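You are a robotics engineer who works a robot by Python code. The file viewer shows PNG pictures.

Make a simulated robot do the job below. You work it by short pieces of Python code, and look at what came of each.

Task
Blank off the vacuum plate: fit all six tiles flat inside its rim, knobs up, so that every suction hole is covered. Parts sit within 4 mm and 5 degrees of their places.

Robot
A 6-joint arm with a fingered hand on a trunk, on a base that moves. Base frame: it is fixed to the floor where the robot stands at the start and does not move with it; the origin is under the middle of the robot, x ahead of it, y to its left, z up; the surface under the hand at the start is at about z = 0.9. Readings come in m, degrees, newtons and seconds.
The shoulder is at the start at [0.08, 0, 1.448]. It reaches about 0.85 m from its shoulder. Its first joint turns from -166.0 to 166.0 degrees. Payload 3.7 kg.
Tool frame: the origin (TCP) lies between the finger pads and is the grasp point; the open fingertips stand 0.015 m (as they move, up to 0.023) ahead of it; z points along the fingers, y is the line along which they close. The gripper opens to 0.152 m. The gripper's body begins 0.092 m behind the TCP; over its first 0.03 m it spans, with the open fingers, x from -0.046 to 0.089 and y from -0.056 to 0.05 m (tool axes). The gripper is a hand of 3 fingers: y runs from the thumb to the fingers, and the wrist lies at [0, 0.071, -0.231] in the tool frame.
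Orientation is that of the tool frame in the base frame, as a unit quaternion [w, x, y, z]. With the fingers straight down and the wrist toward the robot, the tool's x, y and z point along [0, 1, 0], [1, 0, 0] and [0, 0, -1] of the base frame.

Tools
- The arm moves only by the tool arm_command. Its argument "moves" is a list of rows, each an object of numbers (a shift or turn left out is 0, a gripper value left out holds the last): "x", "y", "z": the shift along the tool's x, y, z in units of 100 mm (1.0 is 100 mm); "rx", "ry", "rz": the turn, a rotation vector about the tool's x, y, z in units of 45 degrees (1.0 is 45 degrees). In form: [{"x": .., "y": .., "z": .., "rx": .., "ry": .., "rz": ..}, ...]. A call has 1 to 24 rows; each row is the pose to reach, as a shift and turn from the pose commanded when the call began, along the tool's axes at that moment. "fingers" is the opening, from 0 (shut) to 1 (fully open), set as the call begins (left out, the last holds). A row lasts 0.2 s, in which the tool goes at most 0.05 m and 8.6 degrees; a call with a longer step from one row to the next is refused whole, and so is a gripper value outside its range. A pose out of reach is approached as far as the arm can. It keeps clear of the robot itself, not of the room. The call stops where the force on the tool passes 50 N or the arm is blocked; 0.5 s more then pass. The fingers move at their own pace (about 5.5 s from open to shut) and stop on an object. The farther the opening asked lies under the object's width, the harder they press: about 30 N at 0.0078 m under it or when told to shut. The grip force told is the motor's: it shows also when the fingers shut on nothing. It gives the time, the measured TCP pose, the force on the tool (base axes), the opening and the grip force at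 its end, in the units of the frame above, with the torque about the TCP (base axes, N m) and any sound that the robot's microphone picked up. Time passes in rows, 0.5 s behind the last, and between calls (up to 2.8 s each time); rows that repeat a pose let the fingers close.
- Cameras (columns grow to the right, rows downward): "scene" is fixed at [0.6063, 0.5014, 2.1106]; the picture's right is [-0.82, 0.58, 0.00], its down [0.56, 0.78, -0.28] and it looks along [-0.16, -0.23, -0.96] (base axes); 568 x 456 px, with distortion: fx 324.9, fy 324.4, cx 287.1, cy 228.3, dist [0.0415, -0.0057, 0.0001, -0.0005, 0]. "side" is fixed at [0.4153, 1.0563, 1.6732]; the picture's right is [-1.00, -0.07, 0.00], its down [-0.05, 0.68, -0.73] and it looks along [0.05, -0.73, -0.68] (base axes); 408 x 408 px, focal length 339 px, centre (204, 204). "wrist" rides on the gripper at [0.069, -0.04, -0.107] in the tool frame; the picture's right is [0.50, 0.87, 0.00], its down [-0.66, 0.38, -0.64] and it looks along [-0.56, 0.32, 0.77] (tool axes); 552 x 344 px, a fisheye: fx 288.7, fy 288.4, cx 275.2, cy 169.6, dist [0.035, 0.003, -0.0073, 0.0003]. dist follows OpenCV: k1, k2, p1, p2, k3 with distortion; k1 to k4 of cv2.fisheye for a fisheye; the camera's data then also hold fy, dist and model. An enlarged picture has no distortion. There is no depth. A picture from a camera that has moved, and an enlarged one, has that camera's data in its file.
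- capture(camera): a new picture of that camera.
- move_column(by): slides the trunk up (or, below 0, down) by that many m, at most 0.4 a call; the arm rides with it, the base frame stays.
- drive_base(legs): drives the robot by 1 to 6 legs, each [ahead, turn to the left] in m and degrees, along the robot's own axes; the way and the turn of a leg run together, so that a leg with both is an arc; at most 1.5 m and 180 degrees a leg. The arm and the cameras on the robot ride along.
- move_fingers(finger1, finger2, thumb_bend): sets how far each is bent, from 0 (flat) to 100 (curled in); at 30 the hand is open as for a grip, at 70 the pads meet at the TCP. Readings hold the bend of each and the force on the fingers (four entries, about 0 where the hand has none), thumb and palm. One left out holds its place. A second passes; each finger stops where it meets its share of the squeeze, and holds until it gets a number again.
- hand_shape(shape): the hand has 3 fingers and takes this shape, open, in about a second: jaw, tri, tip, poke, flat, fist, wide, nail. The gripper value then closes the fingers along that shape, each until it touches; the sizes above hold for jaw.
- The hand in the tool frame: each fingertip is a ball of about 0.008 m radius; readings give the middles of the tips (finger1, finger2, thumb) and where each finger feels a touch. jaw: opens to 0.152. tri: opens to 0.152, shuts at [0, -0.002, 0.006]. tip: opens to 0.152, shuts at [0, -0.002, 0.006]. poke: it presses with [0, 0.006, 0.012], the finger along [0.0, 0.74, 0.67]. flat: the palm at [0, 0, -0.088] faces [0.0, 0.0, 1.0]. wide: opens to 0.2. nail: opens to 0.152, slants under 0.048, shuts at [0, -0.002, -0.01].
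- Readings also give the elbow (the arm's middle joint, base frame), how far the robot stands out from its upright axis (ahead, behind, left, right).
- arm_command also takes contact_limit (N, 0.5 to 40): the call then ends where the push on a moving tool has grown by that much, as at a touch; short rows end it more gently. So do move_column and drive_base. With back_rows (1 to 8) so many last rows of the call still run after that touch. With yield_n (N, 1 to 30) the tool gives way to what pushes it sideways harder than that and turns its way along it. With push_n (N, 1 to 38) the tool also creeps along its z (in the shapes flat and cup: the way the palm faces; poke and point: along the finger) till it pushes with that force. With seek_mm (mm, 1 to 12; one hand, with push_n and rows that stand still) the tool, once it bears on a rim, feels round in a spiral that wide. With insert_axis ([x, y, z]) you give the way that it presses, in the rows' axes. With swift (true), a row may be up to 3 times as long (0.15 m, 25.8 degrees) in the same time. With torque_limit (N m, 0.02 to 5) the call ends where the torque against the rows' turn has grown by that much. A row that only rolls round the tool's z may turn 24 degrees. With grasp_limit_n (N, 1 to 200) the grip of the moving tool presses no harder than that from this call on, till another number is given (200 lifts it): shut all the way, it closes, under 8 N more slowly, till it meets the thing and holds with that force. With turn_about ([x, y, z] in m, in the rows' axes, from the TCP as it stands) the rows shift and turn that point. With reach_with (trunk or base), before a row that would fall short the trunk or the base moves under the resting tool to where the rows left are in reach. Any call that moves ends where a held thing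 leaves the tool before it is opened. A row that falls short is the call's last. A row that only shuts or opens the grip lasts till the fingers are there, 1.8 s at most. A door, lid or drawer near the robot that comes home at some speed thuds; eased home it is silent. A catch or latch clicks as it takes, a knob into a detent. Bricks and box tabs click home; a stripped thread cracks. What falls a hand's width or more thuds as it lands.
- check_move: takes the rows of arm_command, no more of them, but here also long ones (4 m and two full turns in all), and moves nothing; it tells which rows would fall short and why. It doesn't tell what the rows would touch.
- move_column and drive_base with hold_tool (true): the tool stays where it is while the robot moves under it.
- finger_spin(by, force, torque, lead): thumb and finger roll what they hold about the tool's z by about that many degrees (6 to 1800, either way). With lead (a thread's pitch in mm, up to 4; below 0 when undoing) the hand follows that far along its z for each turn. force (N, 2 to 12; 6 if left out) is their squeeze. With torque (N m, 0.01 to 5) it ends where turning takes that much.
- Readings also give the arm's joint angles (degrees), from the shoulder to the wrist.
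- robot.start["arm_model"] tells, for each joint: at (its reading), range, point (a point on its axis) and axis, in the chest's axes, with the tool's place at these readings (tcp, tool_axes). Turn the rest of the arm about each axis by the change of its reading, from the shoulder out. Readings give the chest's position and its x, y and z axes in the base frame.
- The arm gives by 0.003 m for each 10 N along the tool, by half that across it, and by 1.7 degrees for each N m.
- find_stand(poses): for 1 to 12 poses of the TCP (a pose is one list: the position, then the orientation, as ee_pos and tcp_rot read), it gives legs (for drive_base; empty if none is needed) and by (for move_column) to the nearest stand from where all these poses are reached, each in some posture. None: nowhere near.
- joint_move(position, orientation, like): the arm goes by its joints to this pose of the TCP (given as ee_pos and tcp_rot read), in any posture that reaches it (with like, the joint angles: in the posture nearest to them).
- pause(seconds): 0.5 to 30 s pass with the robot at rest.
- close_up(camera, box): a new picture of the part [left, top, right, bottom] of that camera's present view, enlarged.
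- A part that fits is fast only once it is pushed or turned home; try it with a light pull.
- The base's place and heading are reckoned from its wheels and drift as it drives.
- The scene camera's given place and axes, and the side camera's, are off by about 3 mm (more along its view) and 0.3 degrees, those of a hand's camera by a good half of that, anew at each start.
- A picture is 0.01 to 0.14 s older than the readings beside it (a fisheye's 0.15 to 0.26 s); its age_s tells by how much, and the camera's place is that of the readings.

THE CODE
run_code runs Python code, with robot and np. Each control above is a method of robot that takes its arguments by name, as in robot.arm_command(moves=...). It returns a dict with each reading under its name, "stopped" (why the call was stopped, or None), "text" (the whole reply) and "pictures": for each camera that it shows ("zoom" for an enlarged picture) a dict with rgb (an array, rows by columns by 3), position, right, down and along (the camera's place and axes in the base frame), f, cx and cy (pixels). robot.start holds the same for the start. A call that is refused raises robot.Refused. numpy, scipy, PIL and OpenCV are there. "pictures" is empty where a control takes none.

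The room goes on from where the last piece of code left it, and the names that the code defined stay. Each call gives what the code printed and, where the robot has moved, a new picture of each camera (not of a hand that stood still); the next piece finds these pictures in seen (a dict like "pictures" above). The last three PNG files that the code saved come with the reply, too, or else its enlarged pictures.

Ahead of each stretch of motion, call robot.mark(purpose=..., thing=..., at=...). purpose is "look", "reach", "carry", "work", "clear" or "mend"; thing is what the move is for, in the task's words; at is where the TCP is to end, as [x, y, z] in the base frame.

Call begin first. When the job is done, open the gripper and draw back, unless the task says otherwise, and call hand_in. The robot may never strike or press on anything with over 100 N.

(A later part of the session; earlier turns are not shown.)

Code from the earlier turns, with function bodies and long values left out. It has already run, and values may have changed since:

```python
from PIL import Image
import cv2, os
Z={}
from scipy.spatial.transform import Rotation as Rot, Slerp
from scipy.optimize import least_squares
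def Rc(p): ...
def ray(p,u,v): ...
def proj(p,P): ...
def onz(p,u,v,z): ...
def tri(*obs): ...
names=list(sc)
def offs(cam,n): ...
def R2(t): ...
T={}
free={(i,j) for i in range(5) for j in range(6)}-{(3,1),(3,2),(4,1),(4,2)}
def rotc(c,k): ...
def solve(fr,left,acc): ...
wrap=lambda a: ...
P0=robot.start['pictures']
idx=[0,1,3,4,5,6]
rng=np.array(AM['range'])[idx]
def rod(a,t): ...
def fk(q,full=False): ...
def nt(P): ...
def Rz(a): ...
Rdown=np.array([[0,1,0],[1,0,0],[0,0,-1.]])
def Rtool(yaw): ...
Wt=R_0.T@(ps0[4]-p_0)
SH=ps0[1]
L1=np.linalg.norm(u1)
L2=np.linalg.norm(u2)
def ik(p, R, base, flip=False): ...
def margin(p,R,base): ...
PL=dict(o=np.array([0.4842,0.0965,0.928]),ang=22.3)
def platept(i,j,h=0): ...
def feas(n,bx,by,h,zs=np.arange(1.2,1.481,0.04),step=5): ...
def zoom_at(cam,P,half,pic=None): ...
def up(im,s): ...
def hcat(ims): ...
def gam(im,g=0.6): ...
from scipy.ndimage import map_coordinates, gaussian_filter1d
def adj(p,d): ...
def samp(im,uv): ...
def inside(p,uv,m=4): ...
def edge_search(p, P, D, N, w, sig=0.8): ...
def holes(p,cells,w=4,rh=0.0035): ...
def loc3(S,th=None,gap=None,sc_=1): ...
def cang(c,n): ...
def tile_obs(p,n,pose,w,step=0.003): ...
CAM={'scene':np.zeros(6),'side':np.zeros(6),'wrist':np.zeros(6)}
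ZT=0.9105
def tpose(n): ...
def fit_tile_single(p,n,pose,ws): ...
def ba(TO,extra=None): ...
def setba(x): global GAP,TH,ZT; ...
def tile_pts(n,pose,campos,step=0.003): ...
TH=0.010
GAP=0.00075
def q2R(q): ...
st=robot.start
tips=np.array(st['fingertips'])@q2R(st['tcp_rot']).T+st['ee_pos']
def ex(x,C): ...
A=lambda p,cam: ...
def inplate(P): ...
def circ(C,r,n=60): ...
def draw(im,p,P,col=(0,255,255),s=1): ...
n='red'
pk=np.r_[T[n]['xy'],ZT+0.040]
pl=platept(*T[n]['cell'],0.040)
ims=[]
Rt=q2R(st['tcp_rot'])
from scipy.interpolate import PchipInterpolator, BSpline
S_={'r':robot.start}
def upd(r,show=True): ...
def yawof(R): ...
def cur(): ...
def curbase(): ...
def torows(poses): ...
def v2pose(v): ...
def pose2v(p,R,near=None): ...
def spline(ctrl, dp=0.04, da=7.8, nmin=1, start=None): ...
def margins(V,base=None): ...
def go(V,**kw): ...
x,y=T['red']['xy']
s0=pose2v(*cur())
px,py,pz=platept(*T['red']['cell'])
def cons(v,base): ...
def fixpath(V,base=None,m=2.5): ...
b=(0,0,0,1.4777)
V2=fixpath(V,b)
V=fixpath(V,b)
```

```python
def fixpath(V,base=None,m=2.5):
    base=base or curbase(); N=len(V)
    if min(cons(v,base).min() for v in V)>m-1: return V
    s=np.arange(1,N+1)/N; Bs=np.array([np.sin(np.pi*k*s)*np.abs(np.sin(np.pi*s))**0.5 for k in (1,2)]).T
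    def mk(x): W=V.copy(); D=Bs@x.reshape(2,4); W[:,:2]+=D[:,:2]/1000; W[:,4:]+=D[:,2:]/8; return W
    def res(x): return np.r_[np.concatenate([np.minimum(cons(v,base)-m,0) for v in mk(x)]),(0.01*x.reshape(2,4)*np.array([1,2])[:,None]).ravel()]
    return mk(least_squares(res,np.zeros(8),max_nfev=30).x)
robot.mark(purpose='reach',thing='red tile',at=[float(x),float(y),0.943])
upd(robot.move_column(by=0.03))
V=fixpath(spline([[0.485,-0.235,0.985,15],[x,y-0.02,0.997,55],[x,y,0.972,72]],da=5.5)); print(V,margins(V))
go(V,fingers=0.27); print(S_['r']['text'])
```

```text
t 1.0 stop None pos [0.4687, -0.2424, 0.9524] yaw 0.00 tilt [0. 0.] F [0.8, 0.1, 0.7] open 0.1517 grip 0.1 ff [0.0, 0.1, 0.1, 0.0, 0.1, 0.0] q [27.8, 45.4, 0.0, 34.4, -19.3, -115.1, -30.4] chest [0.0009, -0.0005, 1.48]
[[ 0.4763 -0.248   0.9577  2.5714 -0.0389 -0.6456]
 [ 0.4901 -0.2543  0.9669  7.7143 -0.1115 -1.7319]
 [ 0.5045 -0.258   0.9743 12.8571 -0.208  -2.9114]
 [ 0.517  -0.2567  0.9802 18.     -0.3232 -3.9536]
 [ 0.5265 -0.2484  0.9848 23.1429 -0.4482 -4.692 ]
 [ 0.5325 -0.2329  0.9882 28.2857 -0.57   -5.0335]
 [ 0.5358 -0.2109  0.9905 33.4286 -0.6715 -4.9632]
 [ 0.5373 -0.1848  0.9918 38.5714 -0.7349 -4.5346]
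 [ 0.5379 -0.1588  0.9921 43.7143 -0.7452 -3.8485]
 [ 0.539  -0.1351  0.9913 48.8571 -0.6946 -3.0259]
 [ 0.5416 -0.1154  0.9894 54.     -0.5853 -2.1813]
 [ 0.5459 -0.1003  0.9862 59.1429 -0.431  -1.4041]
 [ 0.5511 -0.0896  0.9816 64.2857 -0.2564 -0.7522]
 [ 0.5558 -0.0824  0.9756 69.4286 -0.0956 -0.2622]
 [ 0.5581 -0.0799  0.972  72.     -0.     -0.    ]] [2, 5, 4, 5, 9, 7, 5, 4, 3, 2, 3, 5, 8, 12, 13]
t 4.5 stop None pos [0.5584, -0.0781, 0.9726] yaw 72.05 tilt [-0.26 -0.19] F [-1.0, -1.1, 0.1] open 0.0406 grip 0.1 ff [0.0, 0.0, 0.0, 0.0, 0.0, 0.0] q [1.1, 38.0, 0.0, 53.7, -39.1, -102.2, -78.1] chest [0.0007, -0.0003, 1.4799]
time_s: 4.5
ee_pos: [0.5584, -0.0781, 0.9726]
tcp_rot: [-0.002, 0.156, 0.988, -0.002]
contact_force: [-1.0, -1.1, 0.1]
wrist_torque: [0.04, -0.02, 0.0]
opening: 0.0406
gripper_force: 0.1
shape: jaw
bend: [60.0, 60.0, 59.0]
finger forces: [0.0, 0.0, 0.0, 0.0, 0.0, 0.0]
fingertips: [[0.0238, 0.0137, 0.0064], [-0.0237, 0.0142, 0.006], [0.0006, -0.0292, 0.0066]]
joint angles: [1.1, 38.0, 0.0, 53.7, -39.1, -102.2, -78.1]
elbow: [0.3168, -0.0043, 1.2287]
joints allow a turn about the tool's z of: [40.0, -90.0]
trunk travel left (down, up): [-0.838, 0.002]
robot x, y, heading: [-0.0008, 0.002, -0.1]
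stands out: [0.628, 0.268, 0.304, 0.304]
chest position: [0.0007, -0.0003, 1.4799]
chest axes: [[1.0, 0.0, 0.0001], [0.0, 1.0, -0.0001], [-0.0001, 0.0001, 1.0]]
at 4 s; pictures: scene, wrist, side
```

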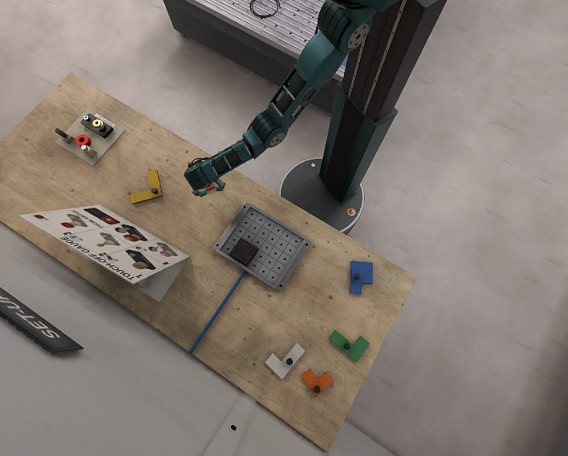

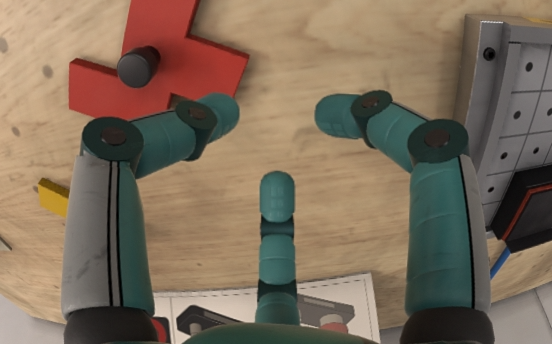

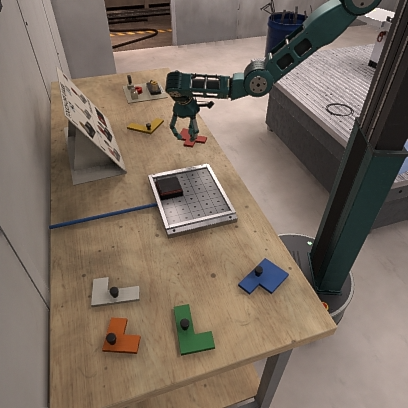

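```python
print({a:b for a,b in seen['wrist'].items() if a!='rgb'})
za=robot.close_up(camera='side',box=[188-34,148-34,188+34,148+34])['pictures']['zoom']
zb=robot.close_up(camera='scene',box=[211-35,194-28,211+35,194+28])['pictures']['zoom']
Image.fromarray(hcat([Z['side','red']['rgb'],za['rgb'],zb['rgb']])).save('a.png')
print(onz(A(seen['wrist'],'wrist'),133,68,ZT+0.036))
print(S_['r']['pictures'].keys())
```

```text
{'position': array([ 0.4802, -0.0943,  1.0815]), 'right': array([-0.2067,  0.9784, -0.002 ]), 'down': array([0.7505, 0.1598, 0.6412]), 'along': array([ 0.6277,  0.131 , -0.7674]), 'f': 288.7, 'cx': 275.2, 'cy': 169.6, 'fy': 288.4, 'dist': array([ 0.035 ,  0.003 , -0.0073,  0.0003]), 'model': 'fisheye', 'age_s': 0.23}
[ 0.5455 -0.1582  0.9393]
dict_keys([])
at 4 s; pictures: a.png
```

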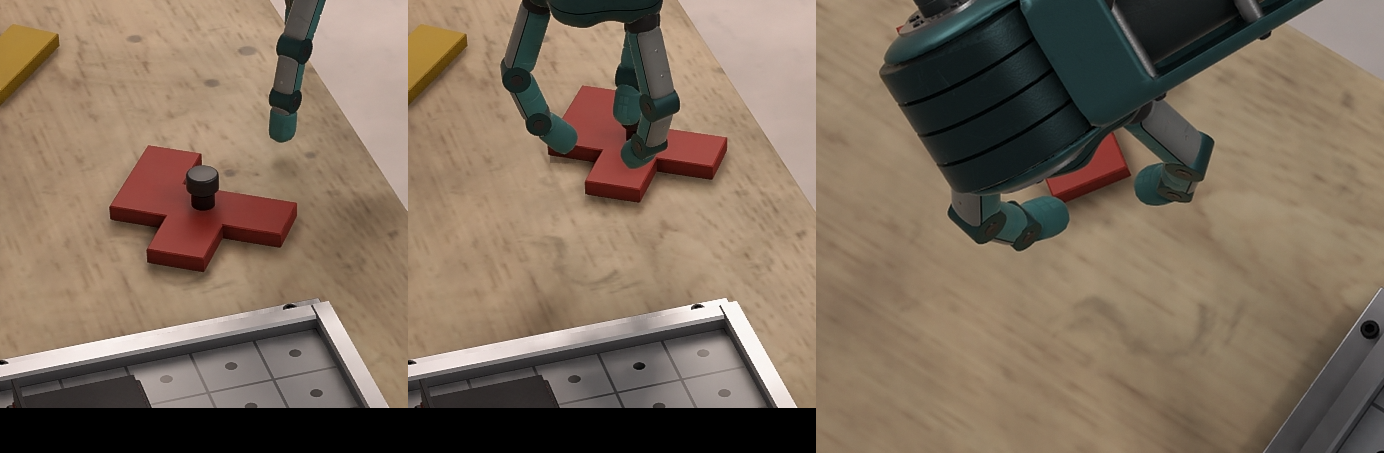

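```python
def wz(box): 
    p=robot.close_up(camera='wrist',box=[float(b) for b in box])['pictures']['zoom']; return p
W1=robot.capture(camera='wrist')['pictures']['wrist']
w1=wz([55,0,260,130]); w2=wz([455,10,552,215])
T['red']['xy0']=T['red']['xy'].copy()
pose=(Rz(T['red']['ang']),np.r_[0.5455,-0.1582,ZT])
pose,ob,s=fit_tile_single(A(W1,'wrist'),'red',pose,(10,6,3,2)); print(pose[1],np.degrees(np.arctan2(pose[0][1,0],pose[0][0,0])),len(ob[0]),s)
pose,obw,s=fit_tile_single(A(w1,'wrist'),'red',pose,(6,3,3)); print(pose[1],np.degrees(np.arctan2(pose[0][1,0],pose[0][0,0])),len(obw[0]),s)
pose2,obs_,s=fit_tile_single(A(za,'side'),'red',pose,(6,3,2)); print(pose2[1],np.degrees(np.arctan2(pose2[0][1,0],pose2[0][0,0])),len(obs_[0]),s)
def outline(n,pose,z):
    poly=T[n]['poly']*0.04; d=np.roll(poly,-1,0)-poly; d/=np.linalg.norm(d,axis=1)[:,None]; nn=np.c_[d[:,1],-d[:,0]]; q=poly-GAP*(nn+np.roll(nn,1,0))
    q=np.concatenate([np.linspace(a,b,10) for a,b in zip(q,np.roll(q,-1,0))]); return np.c_[q,np.full(len(q),z)]@pose[0].T+pose[1]
i1=w1['rgb'].copy(); i2=w2['rgb'].copy()
for z in (0,TH): draw(i1,A(w1,'wrist'),outline('red',pose,z))
for c in free: draw(i2,A(w2,'wrist'),circ(platept(*c),0.0036))
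Image.fromarray(hcat([i1,i2,w1['rgb']])).save('a.png')
for n in names[2:]+names[:1]:
    p=A(zoom_at('scene',np.r_[T[n]['xy'],ZT],35),'scene'); ps,ob,s=fit_tile_single(p,n,tpose(n),(5,2)); print(n,(ps[1]-tpose(n)[1])*1000,len(ob[0]),s)
```

```text
[ 0.5478 -0.159   0.9033] -11.18928941031158 67 0.5998692168928432
[ 0.5483 -0.1587  0.9033] -10.981347005082945 96 0.8787408338759081
[ 0.5486 -0.1609  0.9033] -11.261793375635065 99 0.16084776122428965
blue [-0.0182  0.0044  0.    ] 101 0.44108081234868085
green [ 0.1629 -0.014   0.    ] 121 0.7380024396503891
white [0.0139 0.04   0.    ] 121 0.4714341240225539
orange [-0.029  -0.1655  0.    ] 94 0.5968707570650207
yellow [-0.0522 -0.0656  0.    ] 111 0.3201333112421119
at 4 s; pictures: a.png
```

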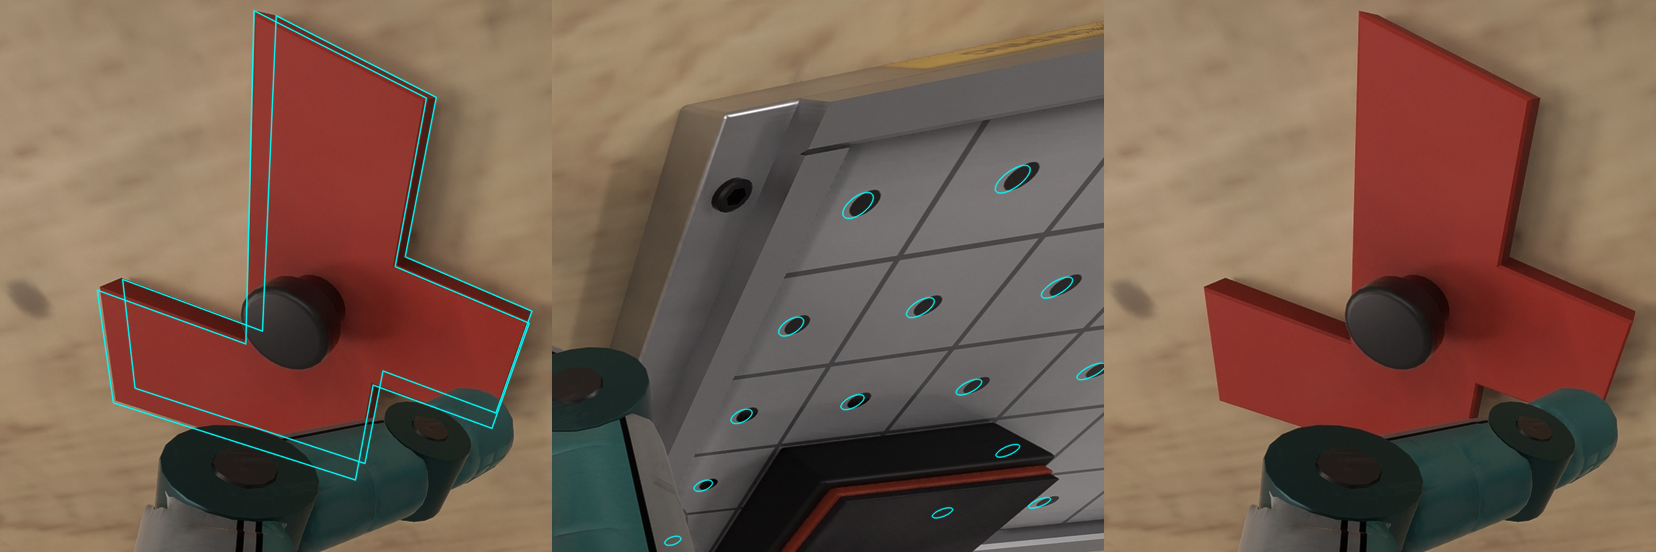

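```python
CT=np.array([0.0693,-0.04,-0.107]); _U,_,_V=np.linalg.svd(np.array([[0.5007,0.8656,0.0],[-0.6632,0.3837,-0.6427],[-0.5563,0.3217,0.7662]])); 
c40,s40=np.cos(np.radians(40)),np.sin(np.radians(40)); e=np.array([-np.sqrt(3)/2,0.5,0]); RCT=np.array([[0.5,np.sqrt(3)/2,0],c40*e-[0,0,s40],s40*e+[0,0,c40]])
def toolfromcam(p):
    U,_,Vt=np.linalg.svd(Rc(p)); R=(U@Vt).T@RCT; return p['position']-R@CT,R
for p in (P0['wrist'],W1): print(pose2v(*toolfromcam(p)))
def fkbase(r):
    p,R=fk(np.array(r['joint angles'])[idx]); B=np.array(r['chest axes']).T; return B@p+r['chest position'],B@R
print(pose2v(*fkbase(S_['r'])))
wA=[wz(b) for b in ([60,40,150,125],[110,0,205,80],[170,20,260,105])]
hw=holes(A(w2,'wrist'),[(0,0),(0,1),(1,0),(1,1),(1,2),(2,0),(2,1),(2,2),(3,0)],w=8); print([(h[0],h[1]) for h in hw])
def fit6(pics,n,pose,ws,prior=None,step=0.002):
    R,t=pose
    for w in ws:
        obs=[(p,)+tile_obs(p,n,(R,t),w,step) for p in pics]; obs=[o for o in obs if len(o[1])]
        def res(x):
            Rr=Rot.from_rotvec(np.radians(x[3:])).as_matrix()@R
            return np.concatenate([np.sum((proj(p,loc3(S)@Rr.T+t+x[:3]/1e3)-f)*nn,1) for p,S,f,nn in obs]+[x*0.05])
        r=least_squares(res,np.zeros(6),loss='soft_l1',f_scale=0.5); R=Rot.from_rotvec(np.radians(r.x[3:])).as_matrix()@R; t=t+r.x[:3]/1e3
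    return (R,t),obs,r
def pv(pose): 
    R,t=pose; return np.r_[t,np.degrees(np.arctan2(R[1,0]-R[0,1],R[0,0]+R[1,1])),np.degrees([-R[1,2],R[0,2]])]
ps,obs,r=fit6([A(p,'wrist') for p in wA],'red',pose,(10,6,4)); print(pv(ps),np.std(r.fun),len(r.fun))
ims=[]
for p in wA:
    im=np.ascontiguousarray(gam(p['rgb'])); ims.append(im)
Image.fromarray(hcat(ims)).save('a.png')
for it in range(2):
    R,t=ps
    def res(x):
        Rr=Rot.from_rotvec(np.radians(x[3:6])).as_matrix()@R
        return np.concatenate([np.sum((proj(p,loc3(S,x[6]/1e3,x[7]/1e3)@Rr.T+t+x[:3]/1e3)-f)*nn,1) for p,S,f,nn in obs])
    r=least_squares(res,np.r_[np.zeros(6),11.3,0.85],loss='soft_l1',f_scale=0.3); print(r.x,np.std(r.fun),np.median(abs(r.fun)))
```

```text
[ 0.4684 -0.2428  0.9225  0.047   0.0069  0.0106]
[ 0.5583 -0.078   0.9743 71.9269 -0.1362  0.0915]
[ 0.5585 -0.0775  0.975  72.0175 -0.1076  0.1504]
[((0, 0), array([312.4622, 202.9128])), ((0, 1), array([468.9462, 175.97  ])), ((1, 0), array([244.7235, 324.5352])), ((1, 1), array([375.3087, 305.2451])), ((1, 2), array([513.0899, 284.8831])), ((2, 0), array([194.6477, 414.4698])), ((2, 1), array([306.7131, 399.9813])), ((2, 2), array([423.9474, 384.8702])), ((3, 0), array([155.9621, 483.8994]))]
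[  0.5482  -0.1586   0.9031 -10.9752   0.4811   0.2035] 0.5251345360275271 145
[ 0.5394 -0.527  -0.651  -0.3849 -0.0752 -0.0556 10.2943  0.4855] 0.07004027329878655 0.043403450316711556
[ 0.5394 -0.527  -0.651  -0.3849 -0.0752 -0.0556 10.2943  0.4855] 0.07004027329878655 0.043403450316711556
at 4 s; pictures: a.png
```

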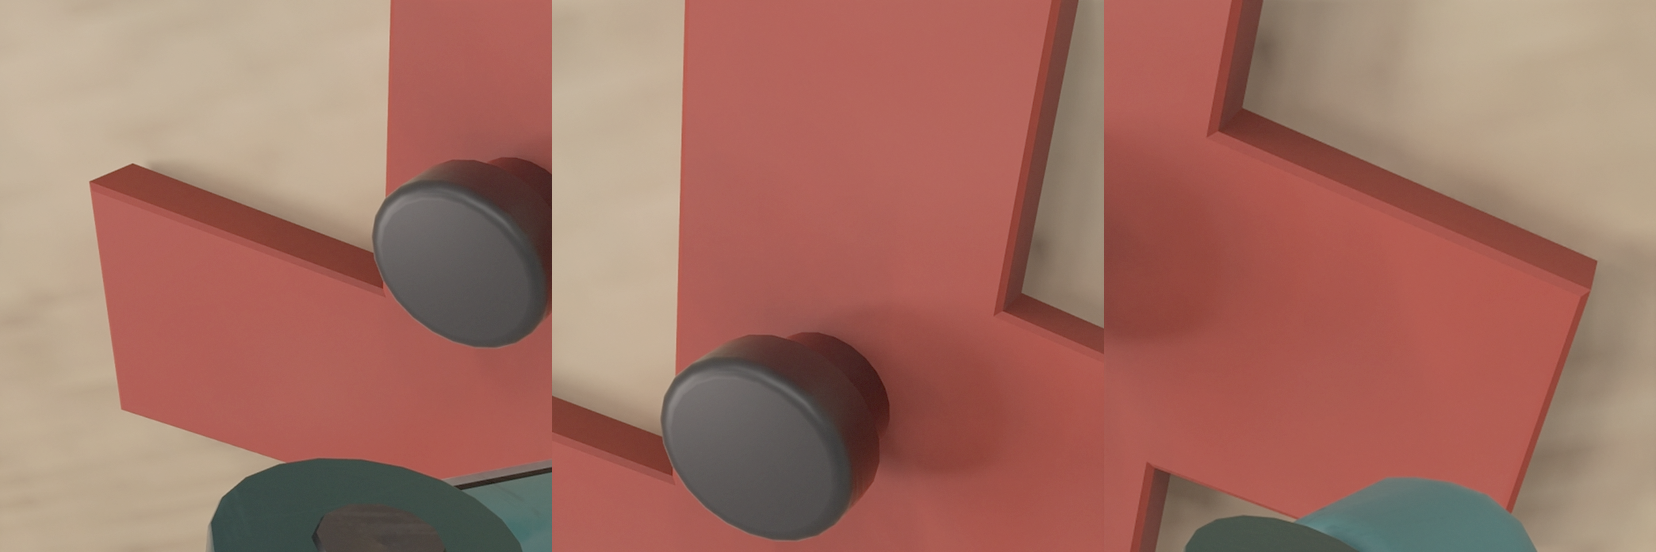

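```python
for ch in (0.5,0.8,1.0,1.2,1.5):
    CH=ch/1e3
    r=least_squares(res,np.r_[np.zeros(6),11.3,0.85],loss='soft_l1',f_scale=0.3); print(ch,r.x,np.std(r.fun),np.sqrt(np.diag(np.linalg.inv(r.jac.T@r.jac)))[6:]*0.1)
print([np.bincount(o[1][:,6].astype(int)) for o in obs])
CH=0.0012; r=least_squares(res,np.r_[np.zeros(6),11.3,0.85],loss='soft_l1',f_scale=0.3)
Rr=Rot.from_rotvec(np.radians(r.x[3:6])).as_matrix()@R; tt=t+r.x[:3]/1e3
# profile across a visible side face: height on the plane of the face
for p,a,b,nn in [(wA[0],(0.02,-0.055),(0.02,-0.035),(-1,0)),(wA[2],(-0.02,0.03),(-0.02,0.055),(-1,0))]:
    zs_=np.arange(-0.002,0.02,0.00005); q=np.linspace(a,b,20)-r.x[7]/1e3*np.array(nn)
    pr=np.mean([samp(p['rgb'],proj(A(p,'wrist'),np.c_[np.tile(k,(len(zs_),1)),zs_]@Rr.T+tt)) for k in q],0)
    g=np.linalg.norm(gaussian_filter1d(pr,3,axis=0,order=1),axis=1); print([(round(zs_[i]*1e3,2),round(g[i],2)) for i in range(1,len(g)-1) if g[i]>g[i-1] and g[i]>g[i+1] and g[i]>0.15], Rr.T@(A(p,'wrist')['position']-tt))
```

```text
0.5 [ 0.5394 -0.527  -0.651  -0.3849 -0.0752 -0.0556 10.2943  0.4855] 0.07004027329878655 [0.0287 0.007 ]
0.8 [ 0.5394 -0.527  -0.651  -0.3849 -0.0752 -0.0556 10.5943  0.4855] 0.07004027711130593 [0.0287 0.007 ]
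1.0 [ 0.5394 -0.527  -0.651  -0.3849 -0.0752 -0.0556 10.7943  0.4855] 0.07004027253976111 [0.0287 0.007 ]
1.2 [ 0.5394 -0.527  -0.651  -0.3849 -0.0752 -0.0556 10.9943  0.4855] 0.07004027618223217 [0.0287 0.007 ]
1.5 [ 0.5394 -0.527  -0.651  -0.3849 -0.0752 -0.0556 11.2943  0.4855] 0.07004027970050872 [0.0287 0.007 ]
[array([13, 40]), array([23, 19]), array([25, 19])]
[(np.float64(-1.2), np.float32(0.54)), (np.float64(-0.0), np.float32(7.15)), (np.float64(0.65), np.float32(0.47)), (np.float64(9.7), np.float32(3.57)), (np.float64(11.9), np.float32(1.83)), (np.float64(16.5), np.float32(0.61)), (np.float64(18.1), np.float32(0.6)), (np.float64(19.65), np.float32(0.61))] [-0.0768  0.0529  0.1773]
[(np.float64(-1.15), np.float32(0.21)), (np.float64(-0.0), np.float32(5.45)), (np.float64(0.7), np.float32(0.5)), (np.float64(7.75), np.float32(0.17)), (np.float64(9.7), np.float32(2.96)), (np.float64(12.9), np.float32(1.07))] [-0.0768  0.0529  0.1773]
at 4 s; pictures: none, as the robot has not moved
```

```python
TH=0.0106;CH=0.0008;GAP=0.0005; CAM['wrist'][0]=-0.0008
ps,obs,r=fit6([A(p,'wrist') for p in wA],'red',pose,(12,6,4,2)); print(pv(ps),np.std(r.fun),len(r.fun))
ZT=0.9025
def setcur(p): S_['pose']=toolfromcam(p); S_['pose_t']=S_['r']['time_s']
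def cur():
    if S_.get('pose_t')==S_['r']['time_s']: return S_['pose']
    r=S_['r']; return np.array(r['ee_pos']),q2R(r['tcp_rot'])
def go(V,**kw):
    r=upd(robot.arm_command(moves=torows([v2pose(v) for v in V]),**kw))
    if not r['stopped']: S_['pose']=v2pose(V[-1]); S_['pose_t']=r['time_s']
    print('target',V[-1]); return r
setcur(W1)
x,y=ps[1][:2]; T['red']['xy']=ps[1][:2].copy(); T['red']['ang']=pv(ps)[3]
V=spline([[x,y,0.972,70],[x,y,0.955,70],[x,y,ZT+0.035,70]],dp=0.018); print(V,margins(V))
robot.mark(purpose='reach',thing='red tile',at=[float(x),float(y),ZT+0.035])
go(V)
```

```text
[  0.549   -0.1605   0.9026 -11.0306   0.1195   0.1281] 0.08416627912047507 147
[[ 0.5574 -0.0859  0.9741 71.7427 -0.1232  0.0828]
 [ 0.5556 -0.1017  0.9735 71.3746 -0.0972  0.0653]
 [ 0.5539 -0.1174  0.9726 71.0067 -0.0712  0.0478]
 [ 0.5521 -0.1331  0.9712 70.6396 -0.0452  0.0304]
 [ 0.5503 -0.1488  0.969  70.2749 -0.0194  0.0131]
 [ 0.549  -0.1605  0.9613 70.      0.      0.    ]
 [ 0.549  -0.1605  0.9454 70.      0.      0.    ]
 [ 0.549  -0.1605  0.9375 70.      0.      0.    ]] [13, 14, 15, 17, 18, 21, 21, 17]
t 6.4 stop None pos [0.5479, -0.1613, 0.9354] yaw 70.30 tilt [-0.07  0.25] F [-0.2, 0.1, -0.4] open 0.0406 grip 0.1 ff [0.0, 0.0, 0.0, 0.0, 0.1, 0.1] q [11.1, 40.5, 0.0, 40.6, -39.2, -88.8, -77.9] chest [0.001, -0.0003, 1.4799]
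target [ 0.549  -0.1605  0.9375 70.      0.      0.    ]
at 6 s; pictures: scene, wrist, side
```

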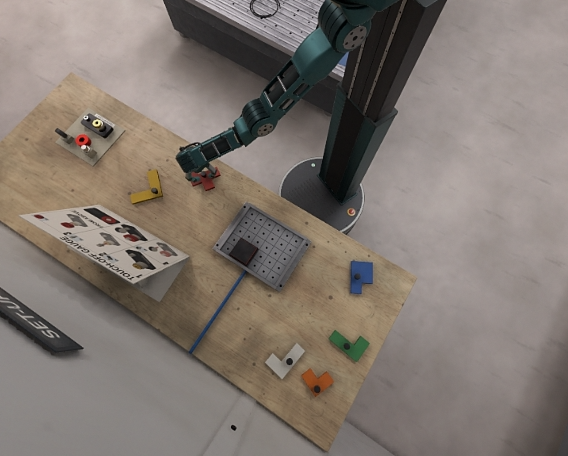

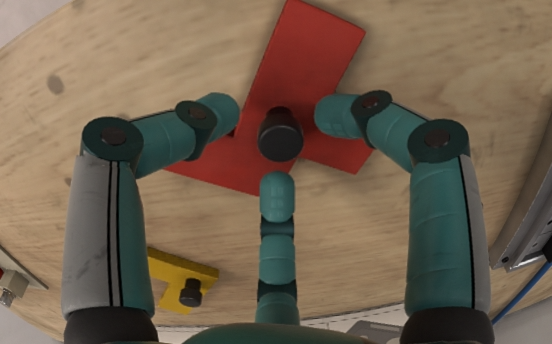

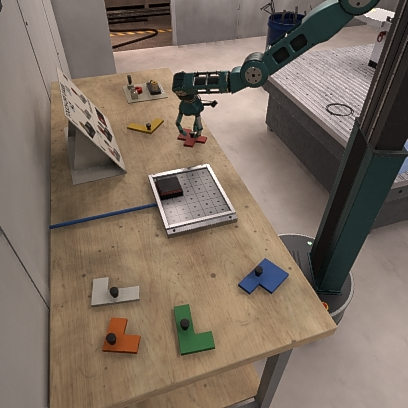

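```python
def wcap(): return robot.capture(camera='wrist')['pictures']['wrist']
def cover(W,P,size=130):
    uv=proj(A(W,'wrist'),P); uv=uv[inside(W,uv,2)]; lo=np.maximum(uv.min(0)-12,0); hi=np.minimum(uv.max(0)+12,[552,344]); k=np.ceil((hi-lo)/size).astype(int); out=[]
    for i in range(k[0]):
        for j in range(k[1]):
            a=lo+(hi-lo)*[i,j]/k; b=lo+(hi-lo)*[i+1,j+1]/k
            if ((uv>a-3)&(uv<b+3)).all(1).any(): out.append(A(wz([*a,*b]),'wrist'))
    return out
def mul(a,b): return a[0]@b[0],a[0]@b[1]+a[1]
def inv(a): return a[0].T,-a[0].T@a[1]
def toolT(W): p,R=toolfromcam(W); return R,p
def meas_tile(n,guess,W=None,ws=(10,6,3),save='a.png'):
    W=W or wcap()
    ps,ob,s=fit_tile_single(A(W,'wrist'),n,guess,ws)
    ps,obs,r=fit6([A(W,'wrist')],n,ps,(4,3,2))
    pics=cover(W,np.r_[outline(n,ps,0),outline(n,ps,TH)])
    ps,obs,r=fit6(pics,n,ps,(6,3,2))
    im=up(W['rgb'],2)
    for z in (0,TH-CH): draw(im,A(W,'wrist'),outline(n,ps,z),s=2)
    if save: Image.fromarray(im).save(save)
    H=mul(inv(toolT(W)),ps)
    print(n,'pose',pv(ps),'n',len(r.fun),'med %.2f'%np.median(abs(r.fun)),'| tool',pose2v(*toolfromcam(W)),'| knob mid in tool mm',(H[0]@[0,0,0.029]+H[1])*1000,'tilt in tool',np.degrees(H[0][:2,2]))
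    return ps,H,W,im
ps,H,W,_=meas_tile('red',ps)
p=zoom_at('side',ps[1]+[0,0,0.03],16); p2=wz([200,70,350,220]); Image.fromarray(gam(hcat([p['rgb'],p2['rgb']]))).save('b.png')
```

```text
red pose [  0.5496  -0.1593   0.8988 -11.2649   0.1407   0.0849] n 144 med 0.06 | tool [ 0.549  -0.1614  0.9364 70.2582  0.3407  0.1057] | knob mid in tool mm [0.1066 2.13   8.6974] tilt in tool [0.0872 0.1812]
at 6 s; pictures: a.png, b.png
```

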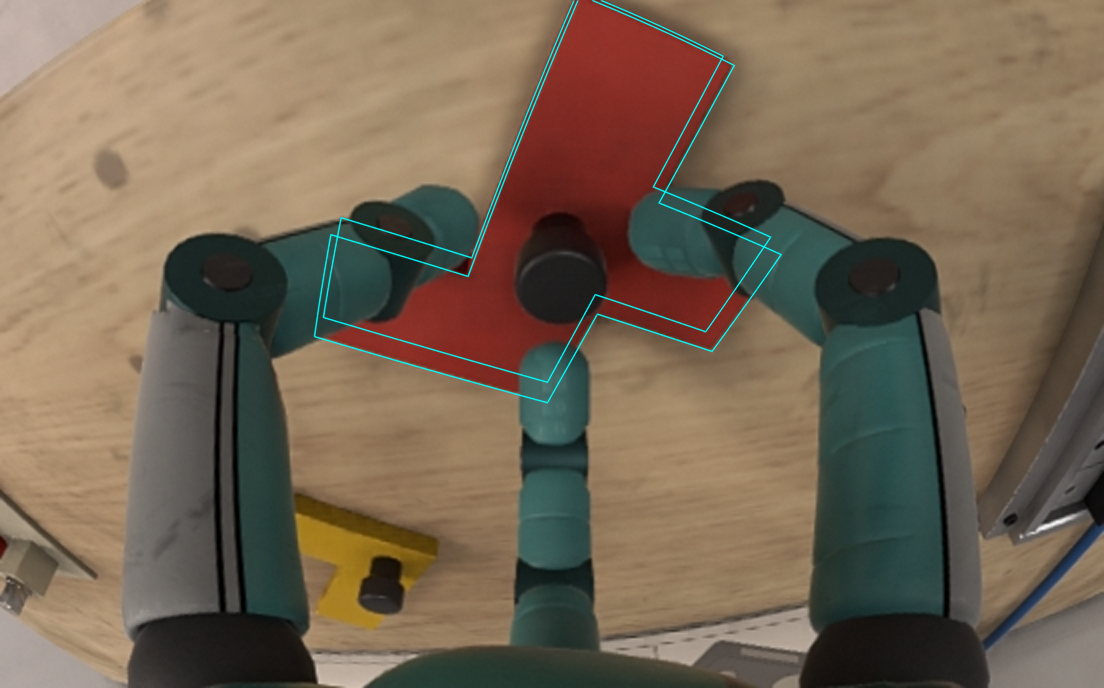

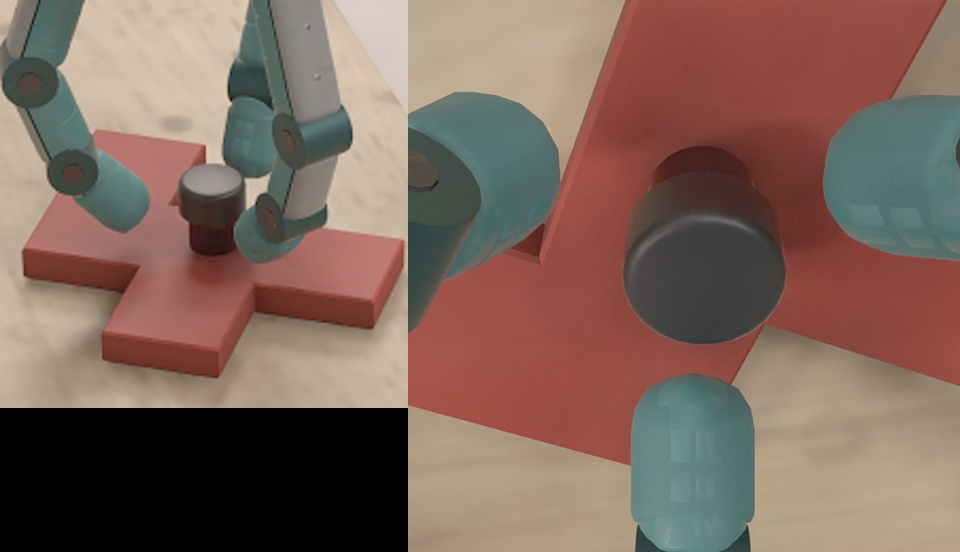

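```python
r=robot.capture(camera='wrist'); print(r['text'],r.keys(),{a:b for a,b in r['pictures']['wrist'].items() if a!='rgb'})
ps1,H,W,_=meas_tile('red',ps,save=None)
ps0,obs,r=fit6([A(seen['wrist'],'wrist')],'red',ps,(6,3,2)); print(pv(ps0),seen['wrist']['position'],seen['wrist']['age_s'])
Rt,pt_=toolT(W); tp=np.array(S_['r']['fingertips'])@Rt.T+pt_
im=up(gam(p['rgb']),2); pp=A(p,'side')
for t_ in tp:
    uv=(proj(pp,t_)[0]+.5)*2-.5; rr=2*0.008*p['f']/((t_-p['position'])@p['along']); cv2.circle(im,(int(uv[0]*16),int(uv[1]*16)),int(rr*16),(255,255,0),1,cv2.LINE_AA,4)
for z in (0,TH): draw(im,pp,outline('red',tpose('red'),z),s=2)
for z,rr in [(TH,0.008),(0.0243,0.011),(0.0345,0.011)]: draw(im,pp,circ(np.r_[T['red']['xy'],ZT+z],rr),s=2)
Image.fromarray(im).save('a.png')
```

```text
taken dict_keys(['stopped', 'text', 'taken', 'pictures']) {'position': array([ 0.4705, -0.1763,  1.0435]), 'right': array([-0.1781,  0.984 ,  0.0062]), 'down': array([0.755 , 0.1326, 0.6422]), 'along': array([ 0.6311,  0.119 , -0.7665]), 'f': 288.7, 'cx': 275.2, 'cy': 169.6, 'fy': 288.4, 'dist': array([ 0.035 ,  0.003 , -0.0073,  0.0003]), 'model': 'fisheye', 'age_s': 0.256}
red pose [  0.5496  -0.1593   0.8988 -11.2643   0.1399   0.0885] n 144 med 0.06 | tool [ 0.549  -0.1614  0.9364 70.2582  0.3407  0.1057] | knob mid in tool mm [0.1048 2.1308 8.6954] tilt in tool [0.0841 0.1832]
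[  0.5494  -0.1596   0.8987 -11.3091   0.0788   0.355 ] [ 0.4705 -0.1763  1.0435] 0.256
at 6 s; pictures: a.png
```

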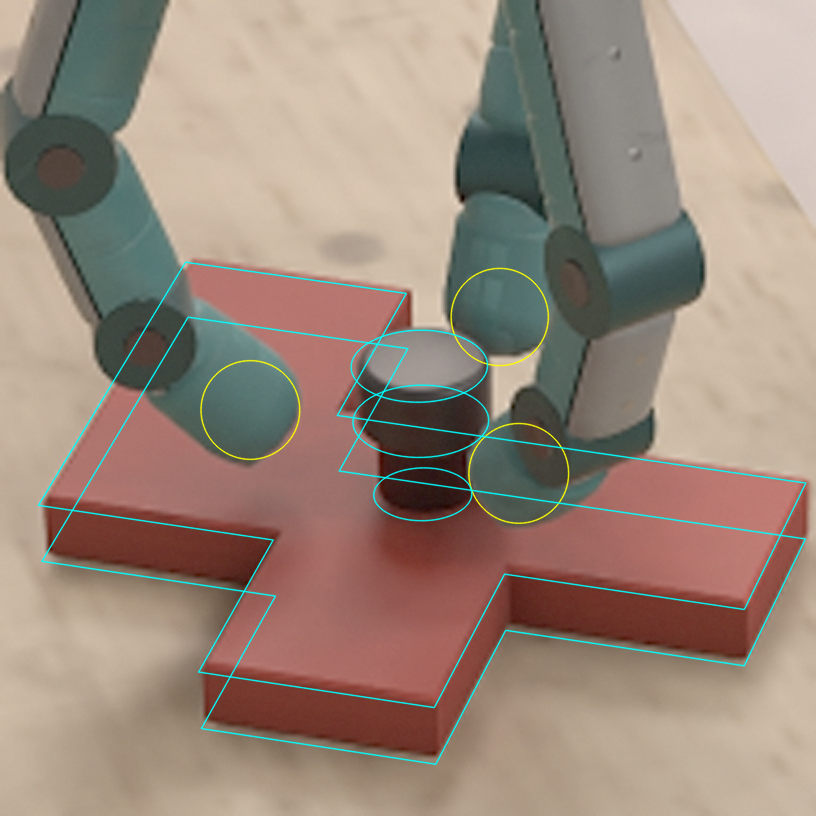

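```python
def still(n=1,**kw):
    keep=cur(); r=upd(robot.arm_command(moves=[{'x':0.0}]*n,**kw)); S_['pose']=keep; S_['pose_t']=r['time_s']; return r
r=still(1,fingers=0.0,grasp_limit_n=20); print(r['text'])
```

```text
t 8.0 stop None pos [0.5481, -0.1616, 0.9351] yaw 70.30 tilt [-0.07  0.25] F [-0.3, 0.7, 0.3] open 0.0166 grip 14.0 ff [12.3, 11.6, 0.0, 0.0, 12.2, 0.0] q [11.1, 40.5, 0.0, 40.6, -39.2, -88.8, -77.8] chest [0.0012, -0.0005, 1.4799]
time_s: 8.0
ee_pos: [0.5481, -0.1616, 0.9351]
tcp_rot: [-0.001, 0.171, 0.985, 0.002]
contact_force: [-0.3, 0.7, 0.3]
mean force: [0.02, -0.13, 0.18]
wrist_torque: [0.01, 0.0, -0.02]
opening: 0.0166
gripper_force: 14.0
shape: jaw
bend: [65.0, 66.0, 66.0]
finger forces: [12.3, 11.6, 0.0, 0.0, 12.2, 0.0]
fingertips: [[0.0154, 0.0092, 0.0058], [-0.0144, 0.0085, 0.0059], [0.0008, -0.0146, 0.0064]]
touch: [[0.01, 0.006, 0.0065], [-0.0094, 0.0059, 0.006], [-0.0002, -0.0091, 0.0058]]
joint angles: [11.1, 40.5, 0.0, 40.6, -39.2, -88.8, -77.8]
elbow: [0.3222, -0.0472, 1.2407]
joints allow a turn about the tool's z of: [10.0, -80.0]
trunk travel left (down, up): [-0.838, 0.002]
robot x, y, heading: [-0.0008, 0.002, -0.1]
stands out: [0.618, 0.268, 0.304, 0.304]
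chest position: [0.0012, -0.0005, 1.4799]
chest axes: [[1.0, 0.0, -0.0003], [0.0, 1.0, 0.0001], [0.0003, -0.0001, 1.0]]
at 8 s; pictures: scene, wrist, side
```

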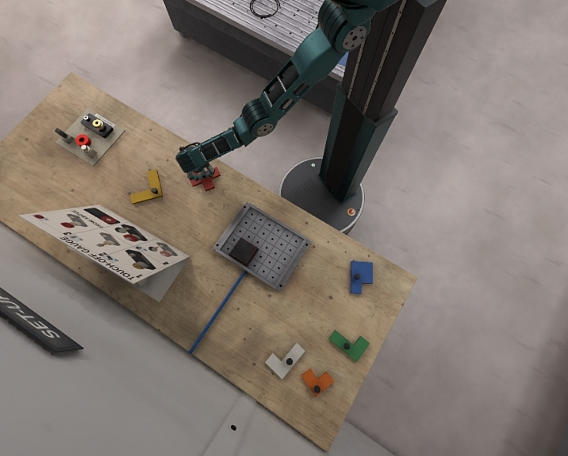

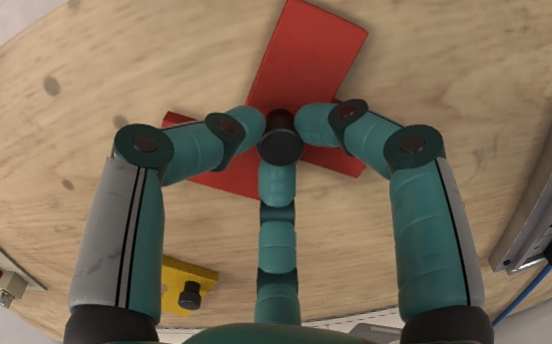

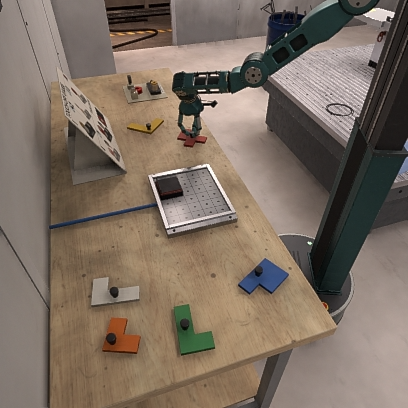

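```python
ps,H,W,_=meas_tile('red',ps,save=None)
p=zoom_at('side',ps[1]+[0,0,0.03],16); p2=wz([200,70,350,220]); Image.fromarray(gam(hcat([p['rgb'],p2['rgb']]))).save('b.png')
```

```text
red pose [  0.5491  -0.1597   0.9024 -11.2555   0.2212   0.1042] n 147 med 0.05 | tool [ 0.5492 -0.1617  0.9362 70.2361  0.3502  0.0901] | knob mid in tool mm [0.6194 1.8107 4.8242] tilt in tool [0.0304 0.1261]
at 8 s; pictures: b.png
```

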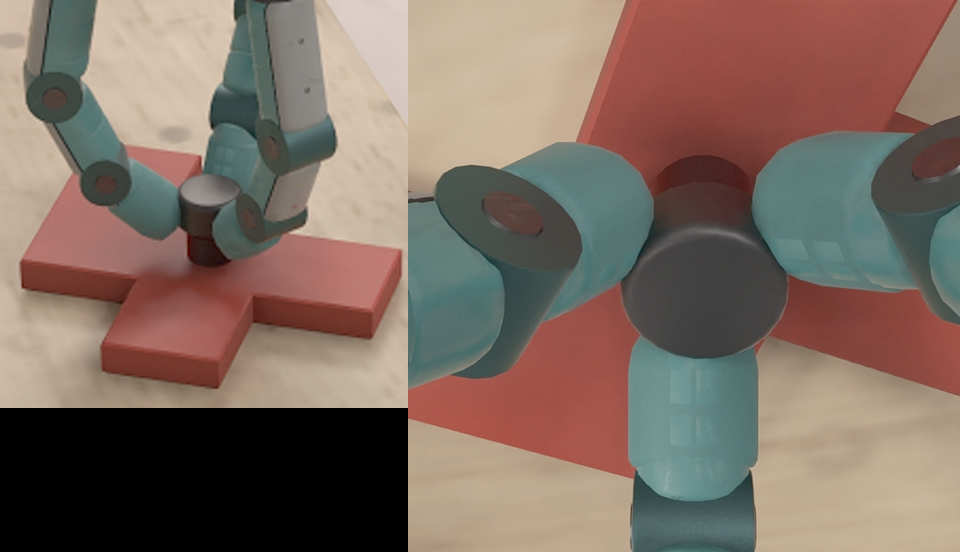

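```python
def fit_plate(ho,prior=0.02):
    R=Rz(PL['ang']); c0=np.mean([c for p,hs in ho for c,_,_ in hs],0); t=platept(*c0)
    def res(x):
        Rr=Rot.from_rotvec(np.radians(x[3:])).as_matrix()@R
        return np.concatenate([(proj(p,np.array([[(c[0]-c0[0])*.04,(c[1]-c0[1])*.04,0] for c,_,_ in hs])@Rr.T+t+x[:3]/1e3)-np.array([h[1] for h in hs])).ravel() for p,hs in ho if hs]+[x*prior])
    r=least_squares(res,np.zeros(6),loss='soft_l1',f_scale=0.5); Rr=Rot.from_rotvec(np.radians(r.x[3:])).as_matrix()@R
    return (Rr,t+r.x[:3]/1e3-Rr@np.r_[c0*.04,0]),r
pp,r=fit_plate([(A(w2,'wrist'),hw)]); print(pv(pp),np.std(r.fun),[h[2] for h in hw],PL)
PL['o']=pp[1].copy(); PL['o'][2]=0.9222
def tile_target(n,d=(0,0,0),dyaw=0): return Rz(PL['ang']+90*T[n]['k']+dyaw),platept(*T[n]['cell'])+Rz(PL['ang'])@np.array(d)/1e3
def tool_for(tp,H,near): R,t=mul(tp,inv(H)); return pose2v(t,R,near)
setcur(W); c=pose2v(*cur())
g=tool_for(tile_target('red',(-2,0,17)),H,-75); print(g)
def at(v,z=None,dy=0,d=(0,0)): w=np.array(v,float).copy(); w[2]=w[2] if z is None else z; w[3]+=dy; w[:2]+=d; return w
V=spline([at(c,0.985),[0.56,0.03,1.0,0],at(g,1.0,4),at(g,g[2]+0.012),g],da=8.0); V=fixpath(V); print(len(V),V,margins(V))
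def steps(V):
    P=[cur()]+[v2pose(v) for v in V]; return max(np.linalg.norm(a[0]-b[0]) for a,b in zip(P,P[1:])),max(np.degrees(Rot.from_matrix(a[1].T@b[1]).magnitude()) for a,b in zip(P,P[1:]))
PLACED=[]
def clearance(n,H,V):
    # least distance (mm) of the held tile's underside to rim, workpiece, other tiles and knobs along the path
    Vs=np.vstack([pose2v(*cur(),near=V[0][3]),V]); Vs=np.concatenate([np.linspace(a,b,4)[1:] for a,b in zip(Vs,Vs[1:])]); out=[]
    g_=np.linspace(-0.0195,0.0195,7); Lp=np.array([[c[0]*.04+a,c[1]*.04+b,0] for c in T[n]['cells'] for a in g_ for b in g_])
    boxes=[(-34,194,-55,255,11.5),(100.5,179.5,20.5,99.5,23),(103.5,176.5,23.5,96.5,29),(171,176,24,96,43)]
    for v in Vs:
        p,R=v2pose(v); Rr,t=mul((R,p),H); X=Lp@Rr.T+t; Q=(X-PL['o'])@Rz(PL['ang'])*1e3; d=[]
        for x0,x1,y0,y1,z1 in boxes: d.append(np.max([x0-Q[:,0],Q[:,0]-x1,y0-Q[:,1],Q[:,1]-y1,Q[:,2]-z1],0).min())
        for m in names:
            if m==n: continue
            k=platept(*T[m]['cell']) if m in PLACED else np.r_[T[m]['xy'],ZT]
            d.append(np.maximum(np.linalg.norm(X[:,:2]-k[:2],axis=1)-0.012,X[:,2]-k[2]-0.035).min()*1e3)
        out.append(min(d))
    return np.round(np.array(out).reshape(-1,3).min(1),1)
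print(steps(V),clearance('red',H,V))
print(robot.check_move(moves=torows([v2pose(v) for v in V]))['text'])
```

```text
[ 0.4845  0.087   0.9226 22.3603  0.132   0.1349] 0.09431839258295052 [np.float64(0.0036389843664704023), np.float64(0.003645202395255751), np.float64(0.003630505467933542), np.float64(0.0036332249914602884), np.float64(0.0036378795358574093), np.float64(0.0036288248219578335), np.float64(0.0036274355099657767), np.float64(0.0036721560910872703), np.float64(0.003517283501926916)] {'o': array([0.4852, 0.087 , 0.9226]), 'ang': np.float64(22.153414925685755)}
[  0.4885   0.1771   0.973  -76.3549  -0.1154  -0.0593]
20 [[  0.5521  -0.1588   0.9553  68.5995   0.4318  -0.5816]
 [  0.5582  -0.1398   0.9758  60.7147   0.5471  -1.7812]
 [  0.5656  -0.1204   0.9845  52.7688   0.6842  -3.2427]
 [  0.5738  -0.1      0.9893  44.8229   0.8157  -4.8189]
 [  0.5825  -0.078    0.9921  36.877    0.9189  -6.3864]
 [  0.5908  -0.0542   0.9938  28.931    0.9783  -7.8355]
 [  0.5977  -0.029    0.9952  20.9851   0.9865  -9.0707]
 [  0.6027  -0.0028   0.9965  13.0392   0.9412 -10.0137]
 [  0.6053   0.024    0.9975   5.0932   0.8476 -10.6063]
 [  0.6052   0.0503   0.9984  -2.8527   0.7166 -10.8123]
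 [  0.6019   0.0753   0.9991 -10.7987   0.5629 -10.6197]
 [  0.5954   0.098    0.9996 -18.7447   0.403  -10.041 ]
 [  0.5856   0.1178   0.9999 -26.6907   0.2525  -9.1126]
 [  0.5726   0.1342   1.     -34.6367   0.1239  -7.8929]
 [  0.5571   0.1474   0.9999 -42.5827   0.0242  -6.4606]
 [  0.5405   0.158    0.9996 -50.5287  -0.0458  -4.9108]
 [  0.5234   0.1667   0.999  -58.4747  -0.0885  -3.3528]
 [  0.5069   0.1745   0.9975 -66.4207  -0.1103  -1.9099]
 [  0.4928   0.1811   0.9925 -74.3667  -0.1191  -0.7278]
 [  0.4885   0.1771   0.973  -76.3549  -0.1154  -0.0593]] [22, 14, 9, 5, 3, 2, 2, 3, 4, 4, 4, 3, 3, 2, 3, 4, 6, 9, 13, 16]
(np.float64(0.028638093307687563), np.float64(8.095978251523567)) [122.5 122.2 108.2  90.4  72.4  53.8  34.6  23.   24.3  26.4  18.4  13.1   7.6   7.6  11.2  14.4  14.7  13.3   7.9   0.8]
every row is in reach
fingertips at the last pose, as now bent (base frame): [[0.506, 0.172, 0.965], [0.478, 0.166, 0.965], [0.486, 0.192, 0.965]]
at 8 s; pictures: scene, wrist, side
```

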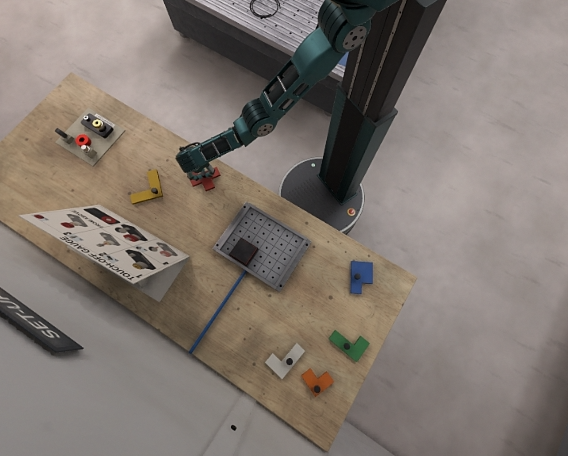

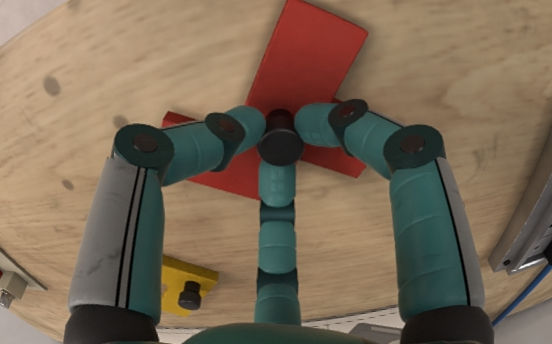

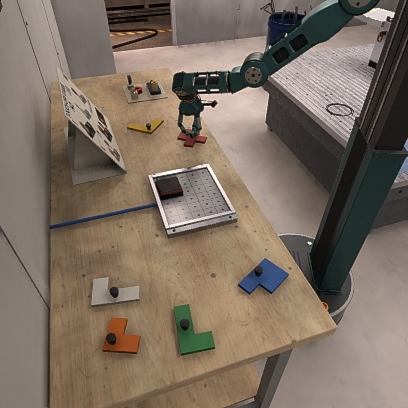

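```python
def spline(ctrl,dp=0.04,da=7.8,start=None,ease=(0.6,0.2,0.02)):
    C=[np.r_[c,np.zeros(6-len(c))] for c in ctrl]; C=np.array([pose2v(*cur(),near=C[0][3]) if start is None else start]+C); k=min(2,len(C)-1)
    B=BSpline(np.r_[[0]*k,np.linspace(0,1,len(C)-k+1),[1]*k],C,k); V=B(np.linspace(0,1,600)); D=np.diff(V,axis=0)
    c=np.r_[0,np.cumsum(np.maximum(np.linalg.norm(D[:,:3]*[1,1,1.6],axis=1)/dp,np.linalg.norm(D[:,3:],axis=1)/da)+1e-9)]
    w=np.r_[0.5,np.ones(max(0,int(np.ceil(c[-1]-0.5-sum(ease))))),ease]; s=np.cumsum(w)/w.sum()*c[-1]
    return np.array([np.interp(s,c,V[:,i]) for i in range(6)]).T
PL['ang']=22.25
g=tool_for(tile_target('red',(0,0,28)),H,-75)
V=spline([at(c,0.99),[0.56,0.03,1.01,0],at(g,1.005,4),at(g,g[2]+0.008),g],da=8.2); V=fixpath(V); cl=clearance('red',H,V); print(len(V),margins(V),steps(V),cl)
assert len(V)<=24 and cl.min()>2.5 and min(margins(V))>0
robot.mark(purpose='carry',thing='red tile',at=[float(g[0]),float(g[1]),float(g[2]-0.028)])
go(V)
```

```text
22 [22, 17, 11, 7, 4, 3, 2, 3, 4, 4, 4, 3, 2, 2, 3, 5, 7, 10, 14, 16, 16, 15] (np.float64(0.026706984294440912), np.float64(8.237685432836944)) [121.5 118.4 117.8  98.9  80.6  62.4  44.4  30.5  31.2  33.6  28.9  22.   14.2  13.5  13.6  13.9  13.9  19.   16.6   5.4  -0.    0.7]
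Traceback (most recent call last):
  File "code29", line 11, in <module>
    assert len(V)<=24 and cl.min()>2.5 and min(margins(V))>0
           ^^^^^^^^^^^^^^^^^^^^^^^^^^^^^^^^^^^^^^^^^^^^^^^^^
AssertionError
at 8 s; pictures: none, as the robot has not moved
```

```python
def fixpath(V,base=None,m=2.5,start=None):
    base=base or curbase(); N=len(V)
    if min(cons(v,base).min() for v in V)>m-1: return V
    D=np.diff(np.vstack([pose2v(*cur(),near=V[0][3]) if start is None else start,V]),axis=0)
    s=np.cumsum(np.maximum(np.linalg.norm(D[:,:2],axis=1)/0.04,abs(D[:,3])/8)); s/=s[-1]
    Bs=np.array([np.sin(np.pi*k*s)*np.abs(np.sin(np.pi*s))**0.5 for k in (1,2)]).T
    def mk(x): W=V.copy(); D=Bs@x.reshape(2,4); W[:,:2]+=D[:,:2]/1000; W[:,4:]+=D[:,2:]/8; return W
    def res(x): return np.r_[np.concatenate([np.minimum(cons(v,base)-m,0) for v in mk(x)]),(0.01*x.reshape(2,4)*np.array([1,2])[:,None]).ravel()]
    return mk(least_squares(res,np.zeros(8),max_nfev=30).x)
g=tool_for(tile_target('red',(0,0,30)),H,-75)
V=spline([at(c,0.99),[0.56,0.03,1.01,0],at(g,1.005,4),at(g,g[2]+0.008),g],da=8.2); V=fixpath(V); cl=clearance('red',H,V); print(len(V),margins(V),steps(V),cl)
assert len(V)<=24 and cl.min()>2.5 and min(margins(V))>0 and steps(V)[1]<8.55
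robot.mark(purpose='carry',thing='red tile',at=[float(g[0]),float(g[1]),float(g[2]-0.03)])
go(V)
```

```text
22 [22, 16, 10, 6, 3, 2, 2, 3, 4, 4, 4, 3, 3, 2, 2, 3, 5, 7, 10, 14, 15, 15] (np.float64(0.03076316384030897), np.float64(8.30547581911152)) [125.  125.3 116.6 100.7  85.   68.2  49.5  31.2  31.9  34.   24.5  13.3  13.2  13.3  13.9  14.4  20.8  19.7  16.8   6.4   4.    4. ]
t 12.9 stop None pos [0.4914, 0.1797, 0.9843] yaw -76.22 tilt [ 0.13 -0.1 ] F [-0.1, 0.3, -0.8] open 0.0173 grip 19.6 ff [18.4, 17.4, 0.0, 0.1, 18.0, 0.1] q [-14.5, 25.7, 0.0, 78.4, 40.7, -100.3, 99.6] chest [0.0008, -0.0002, 1.4799]
target [  0.4902   0.1779   0.986  -76.2583  -0.1153  -0.0595]
at 13 s; pictures: scene, wrist, side
```

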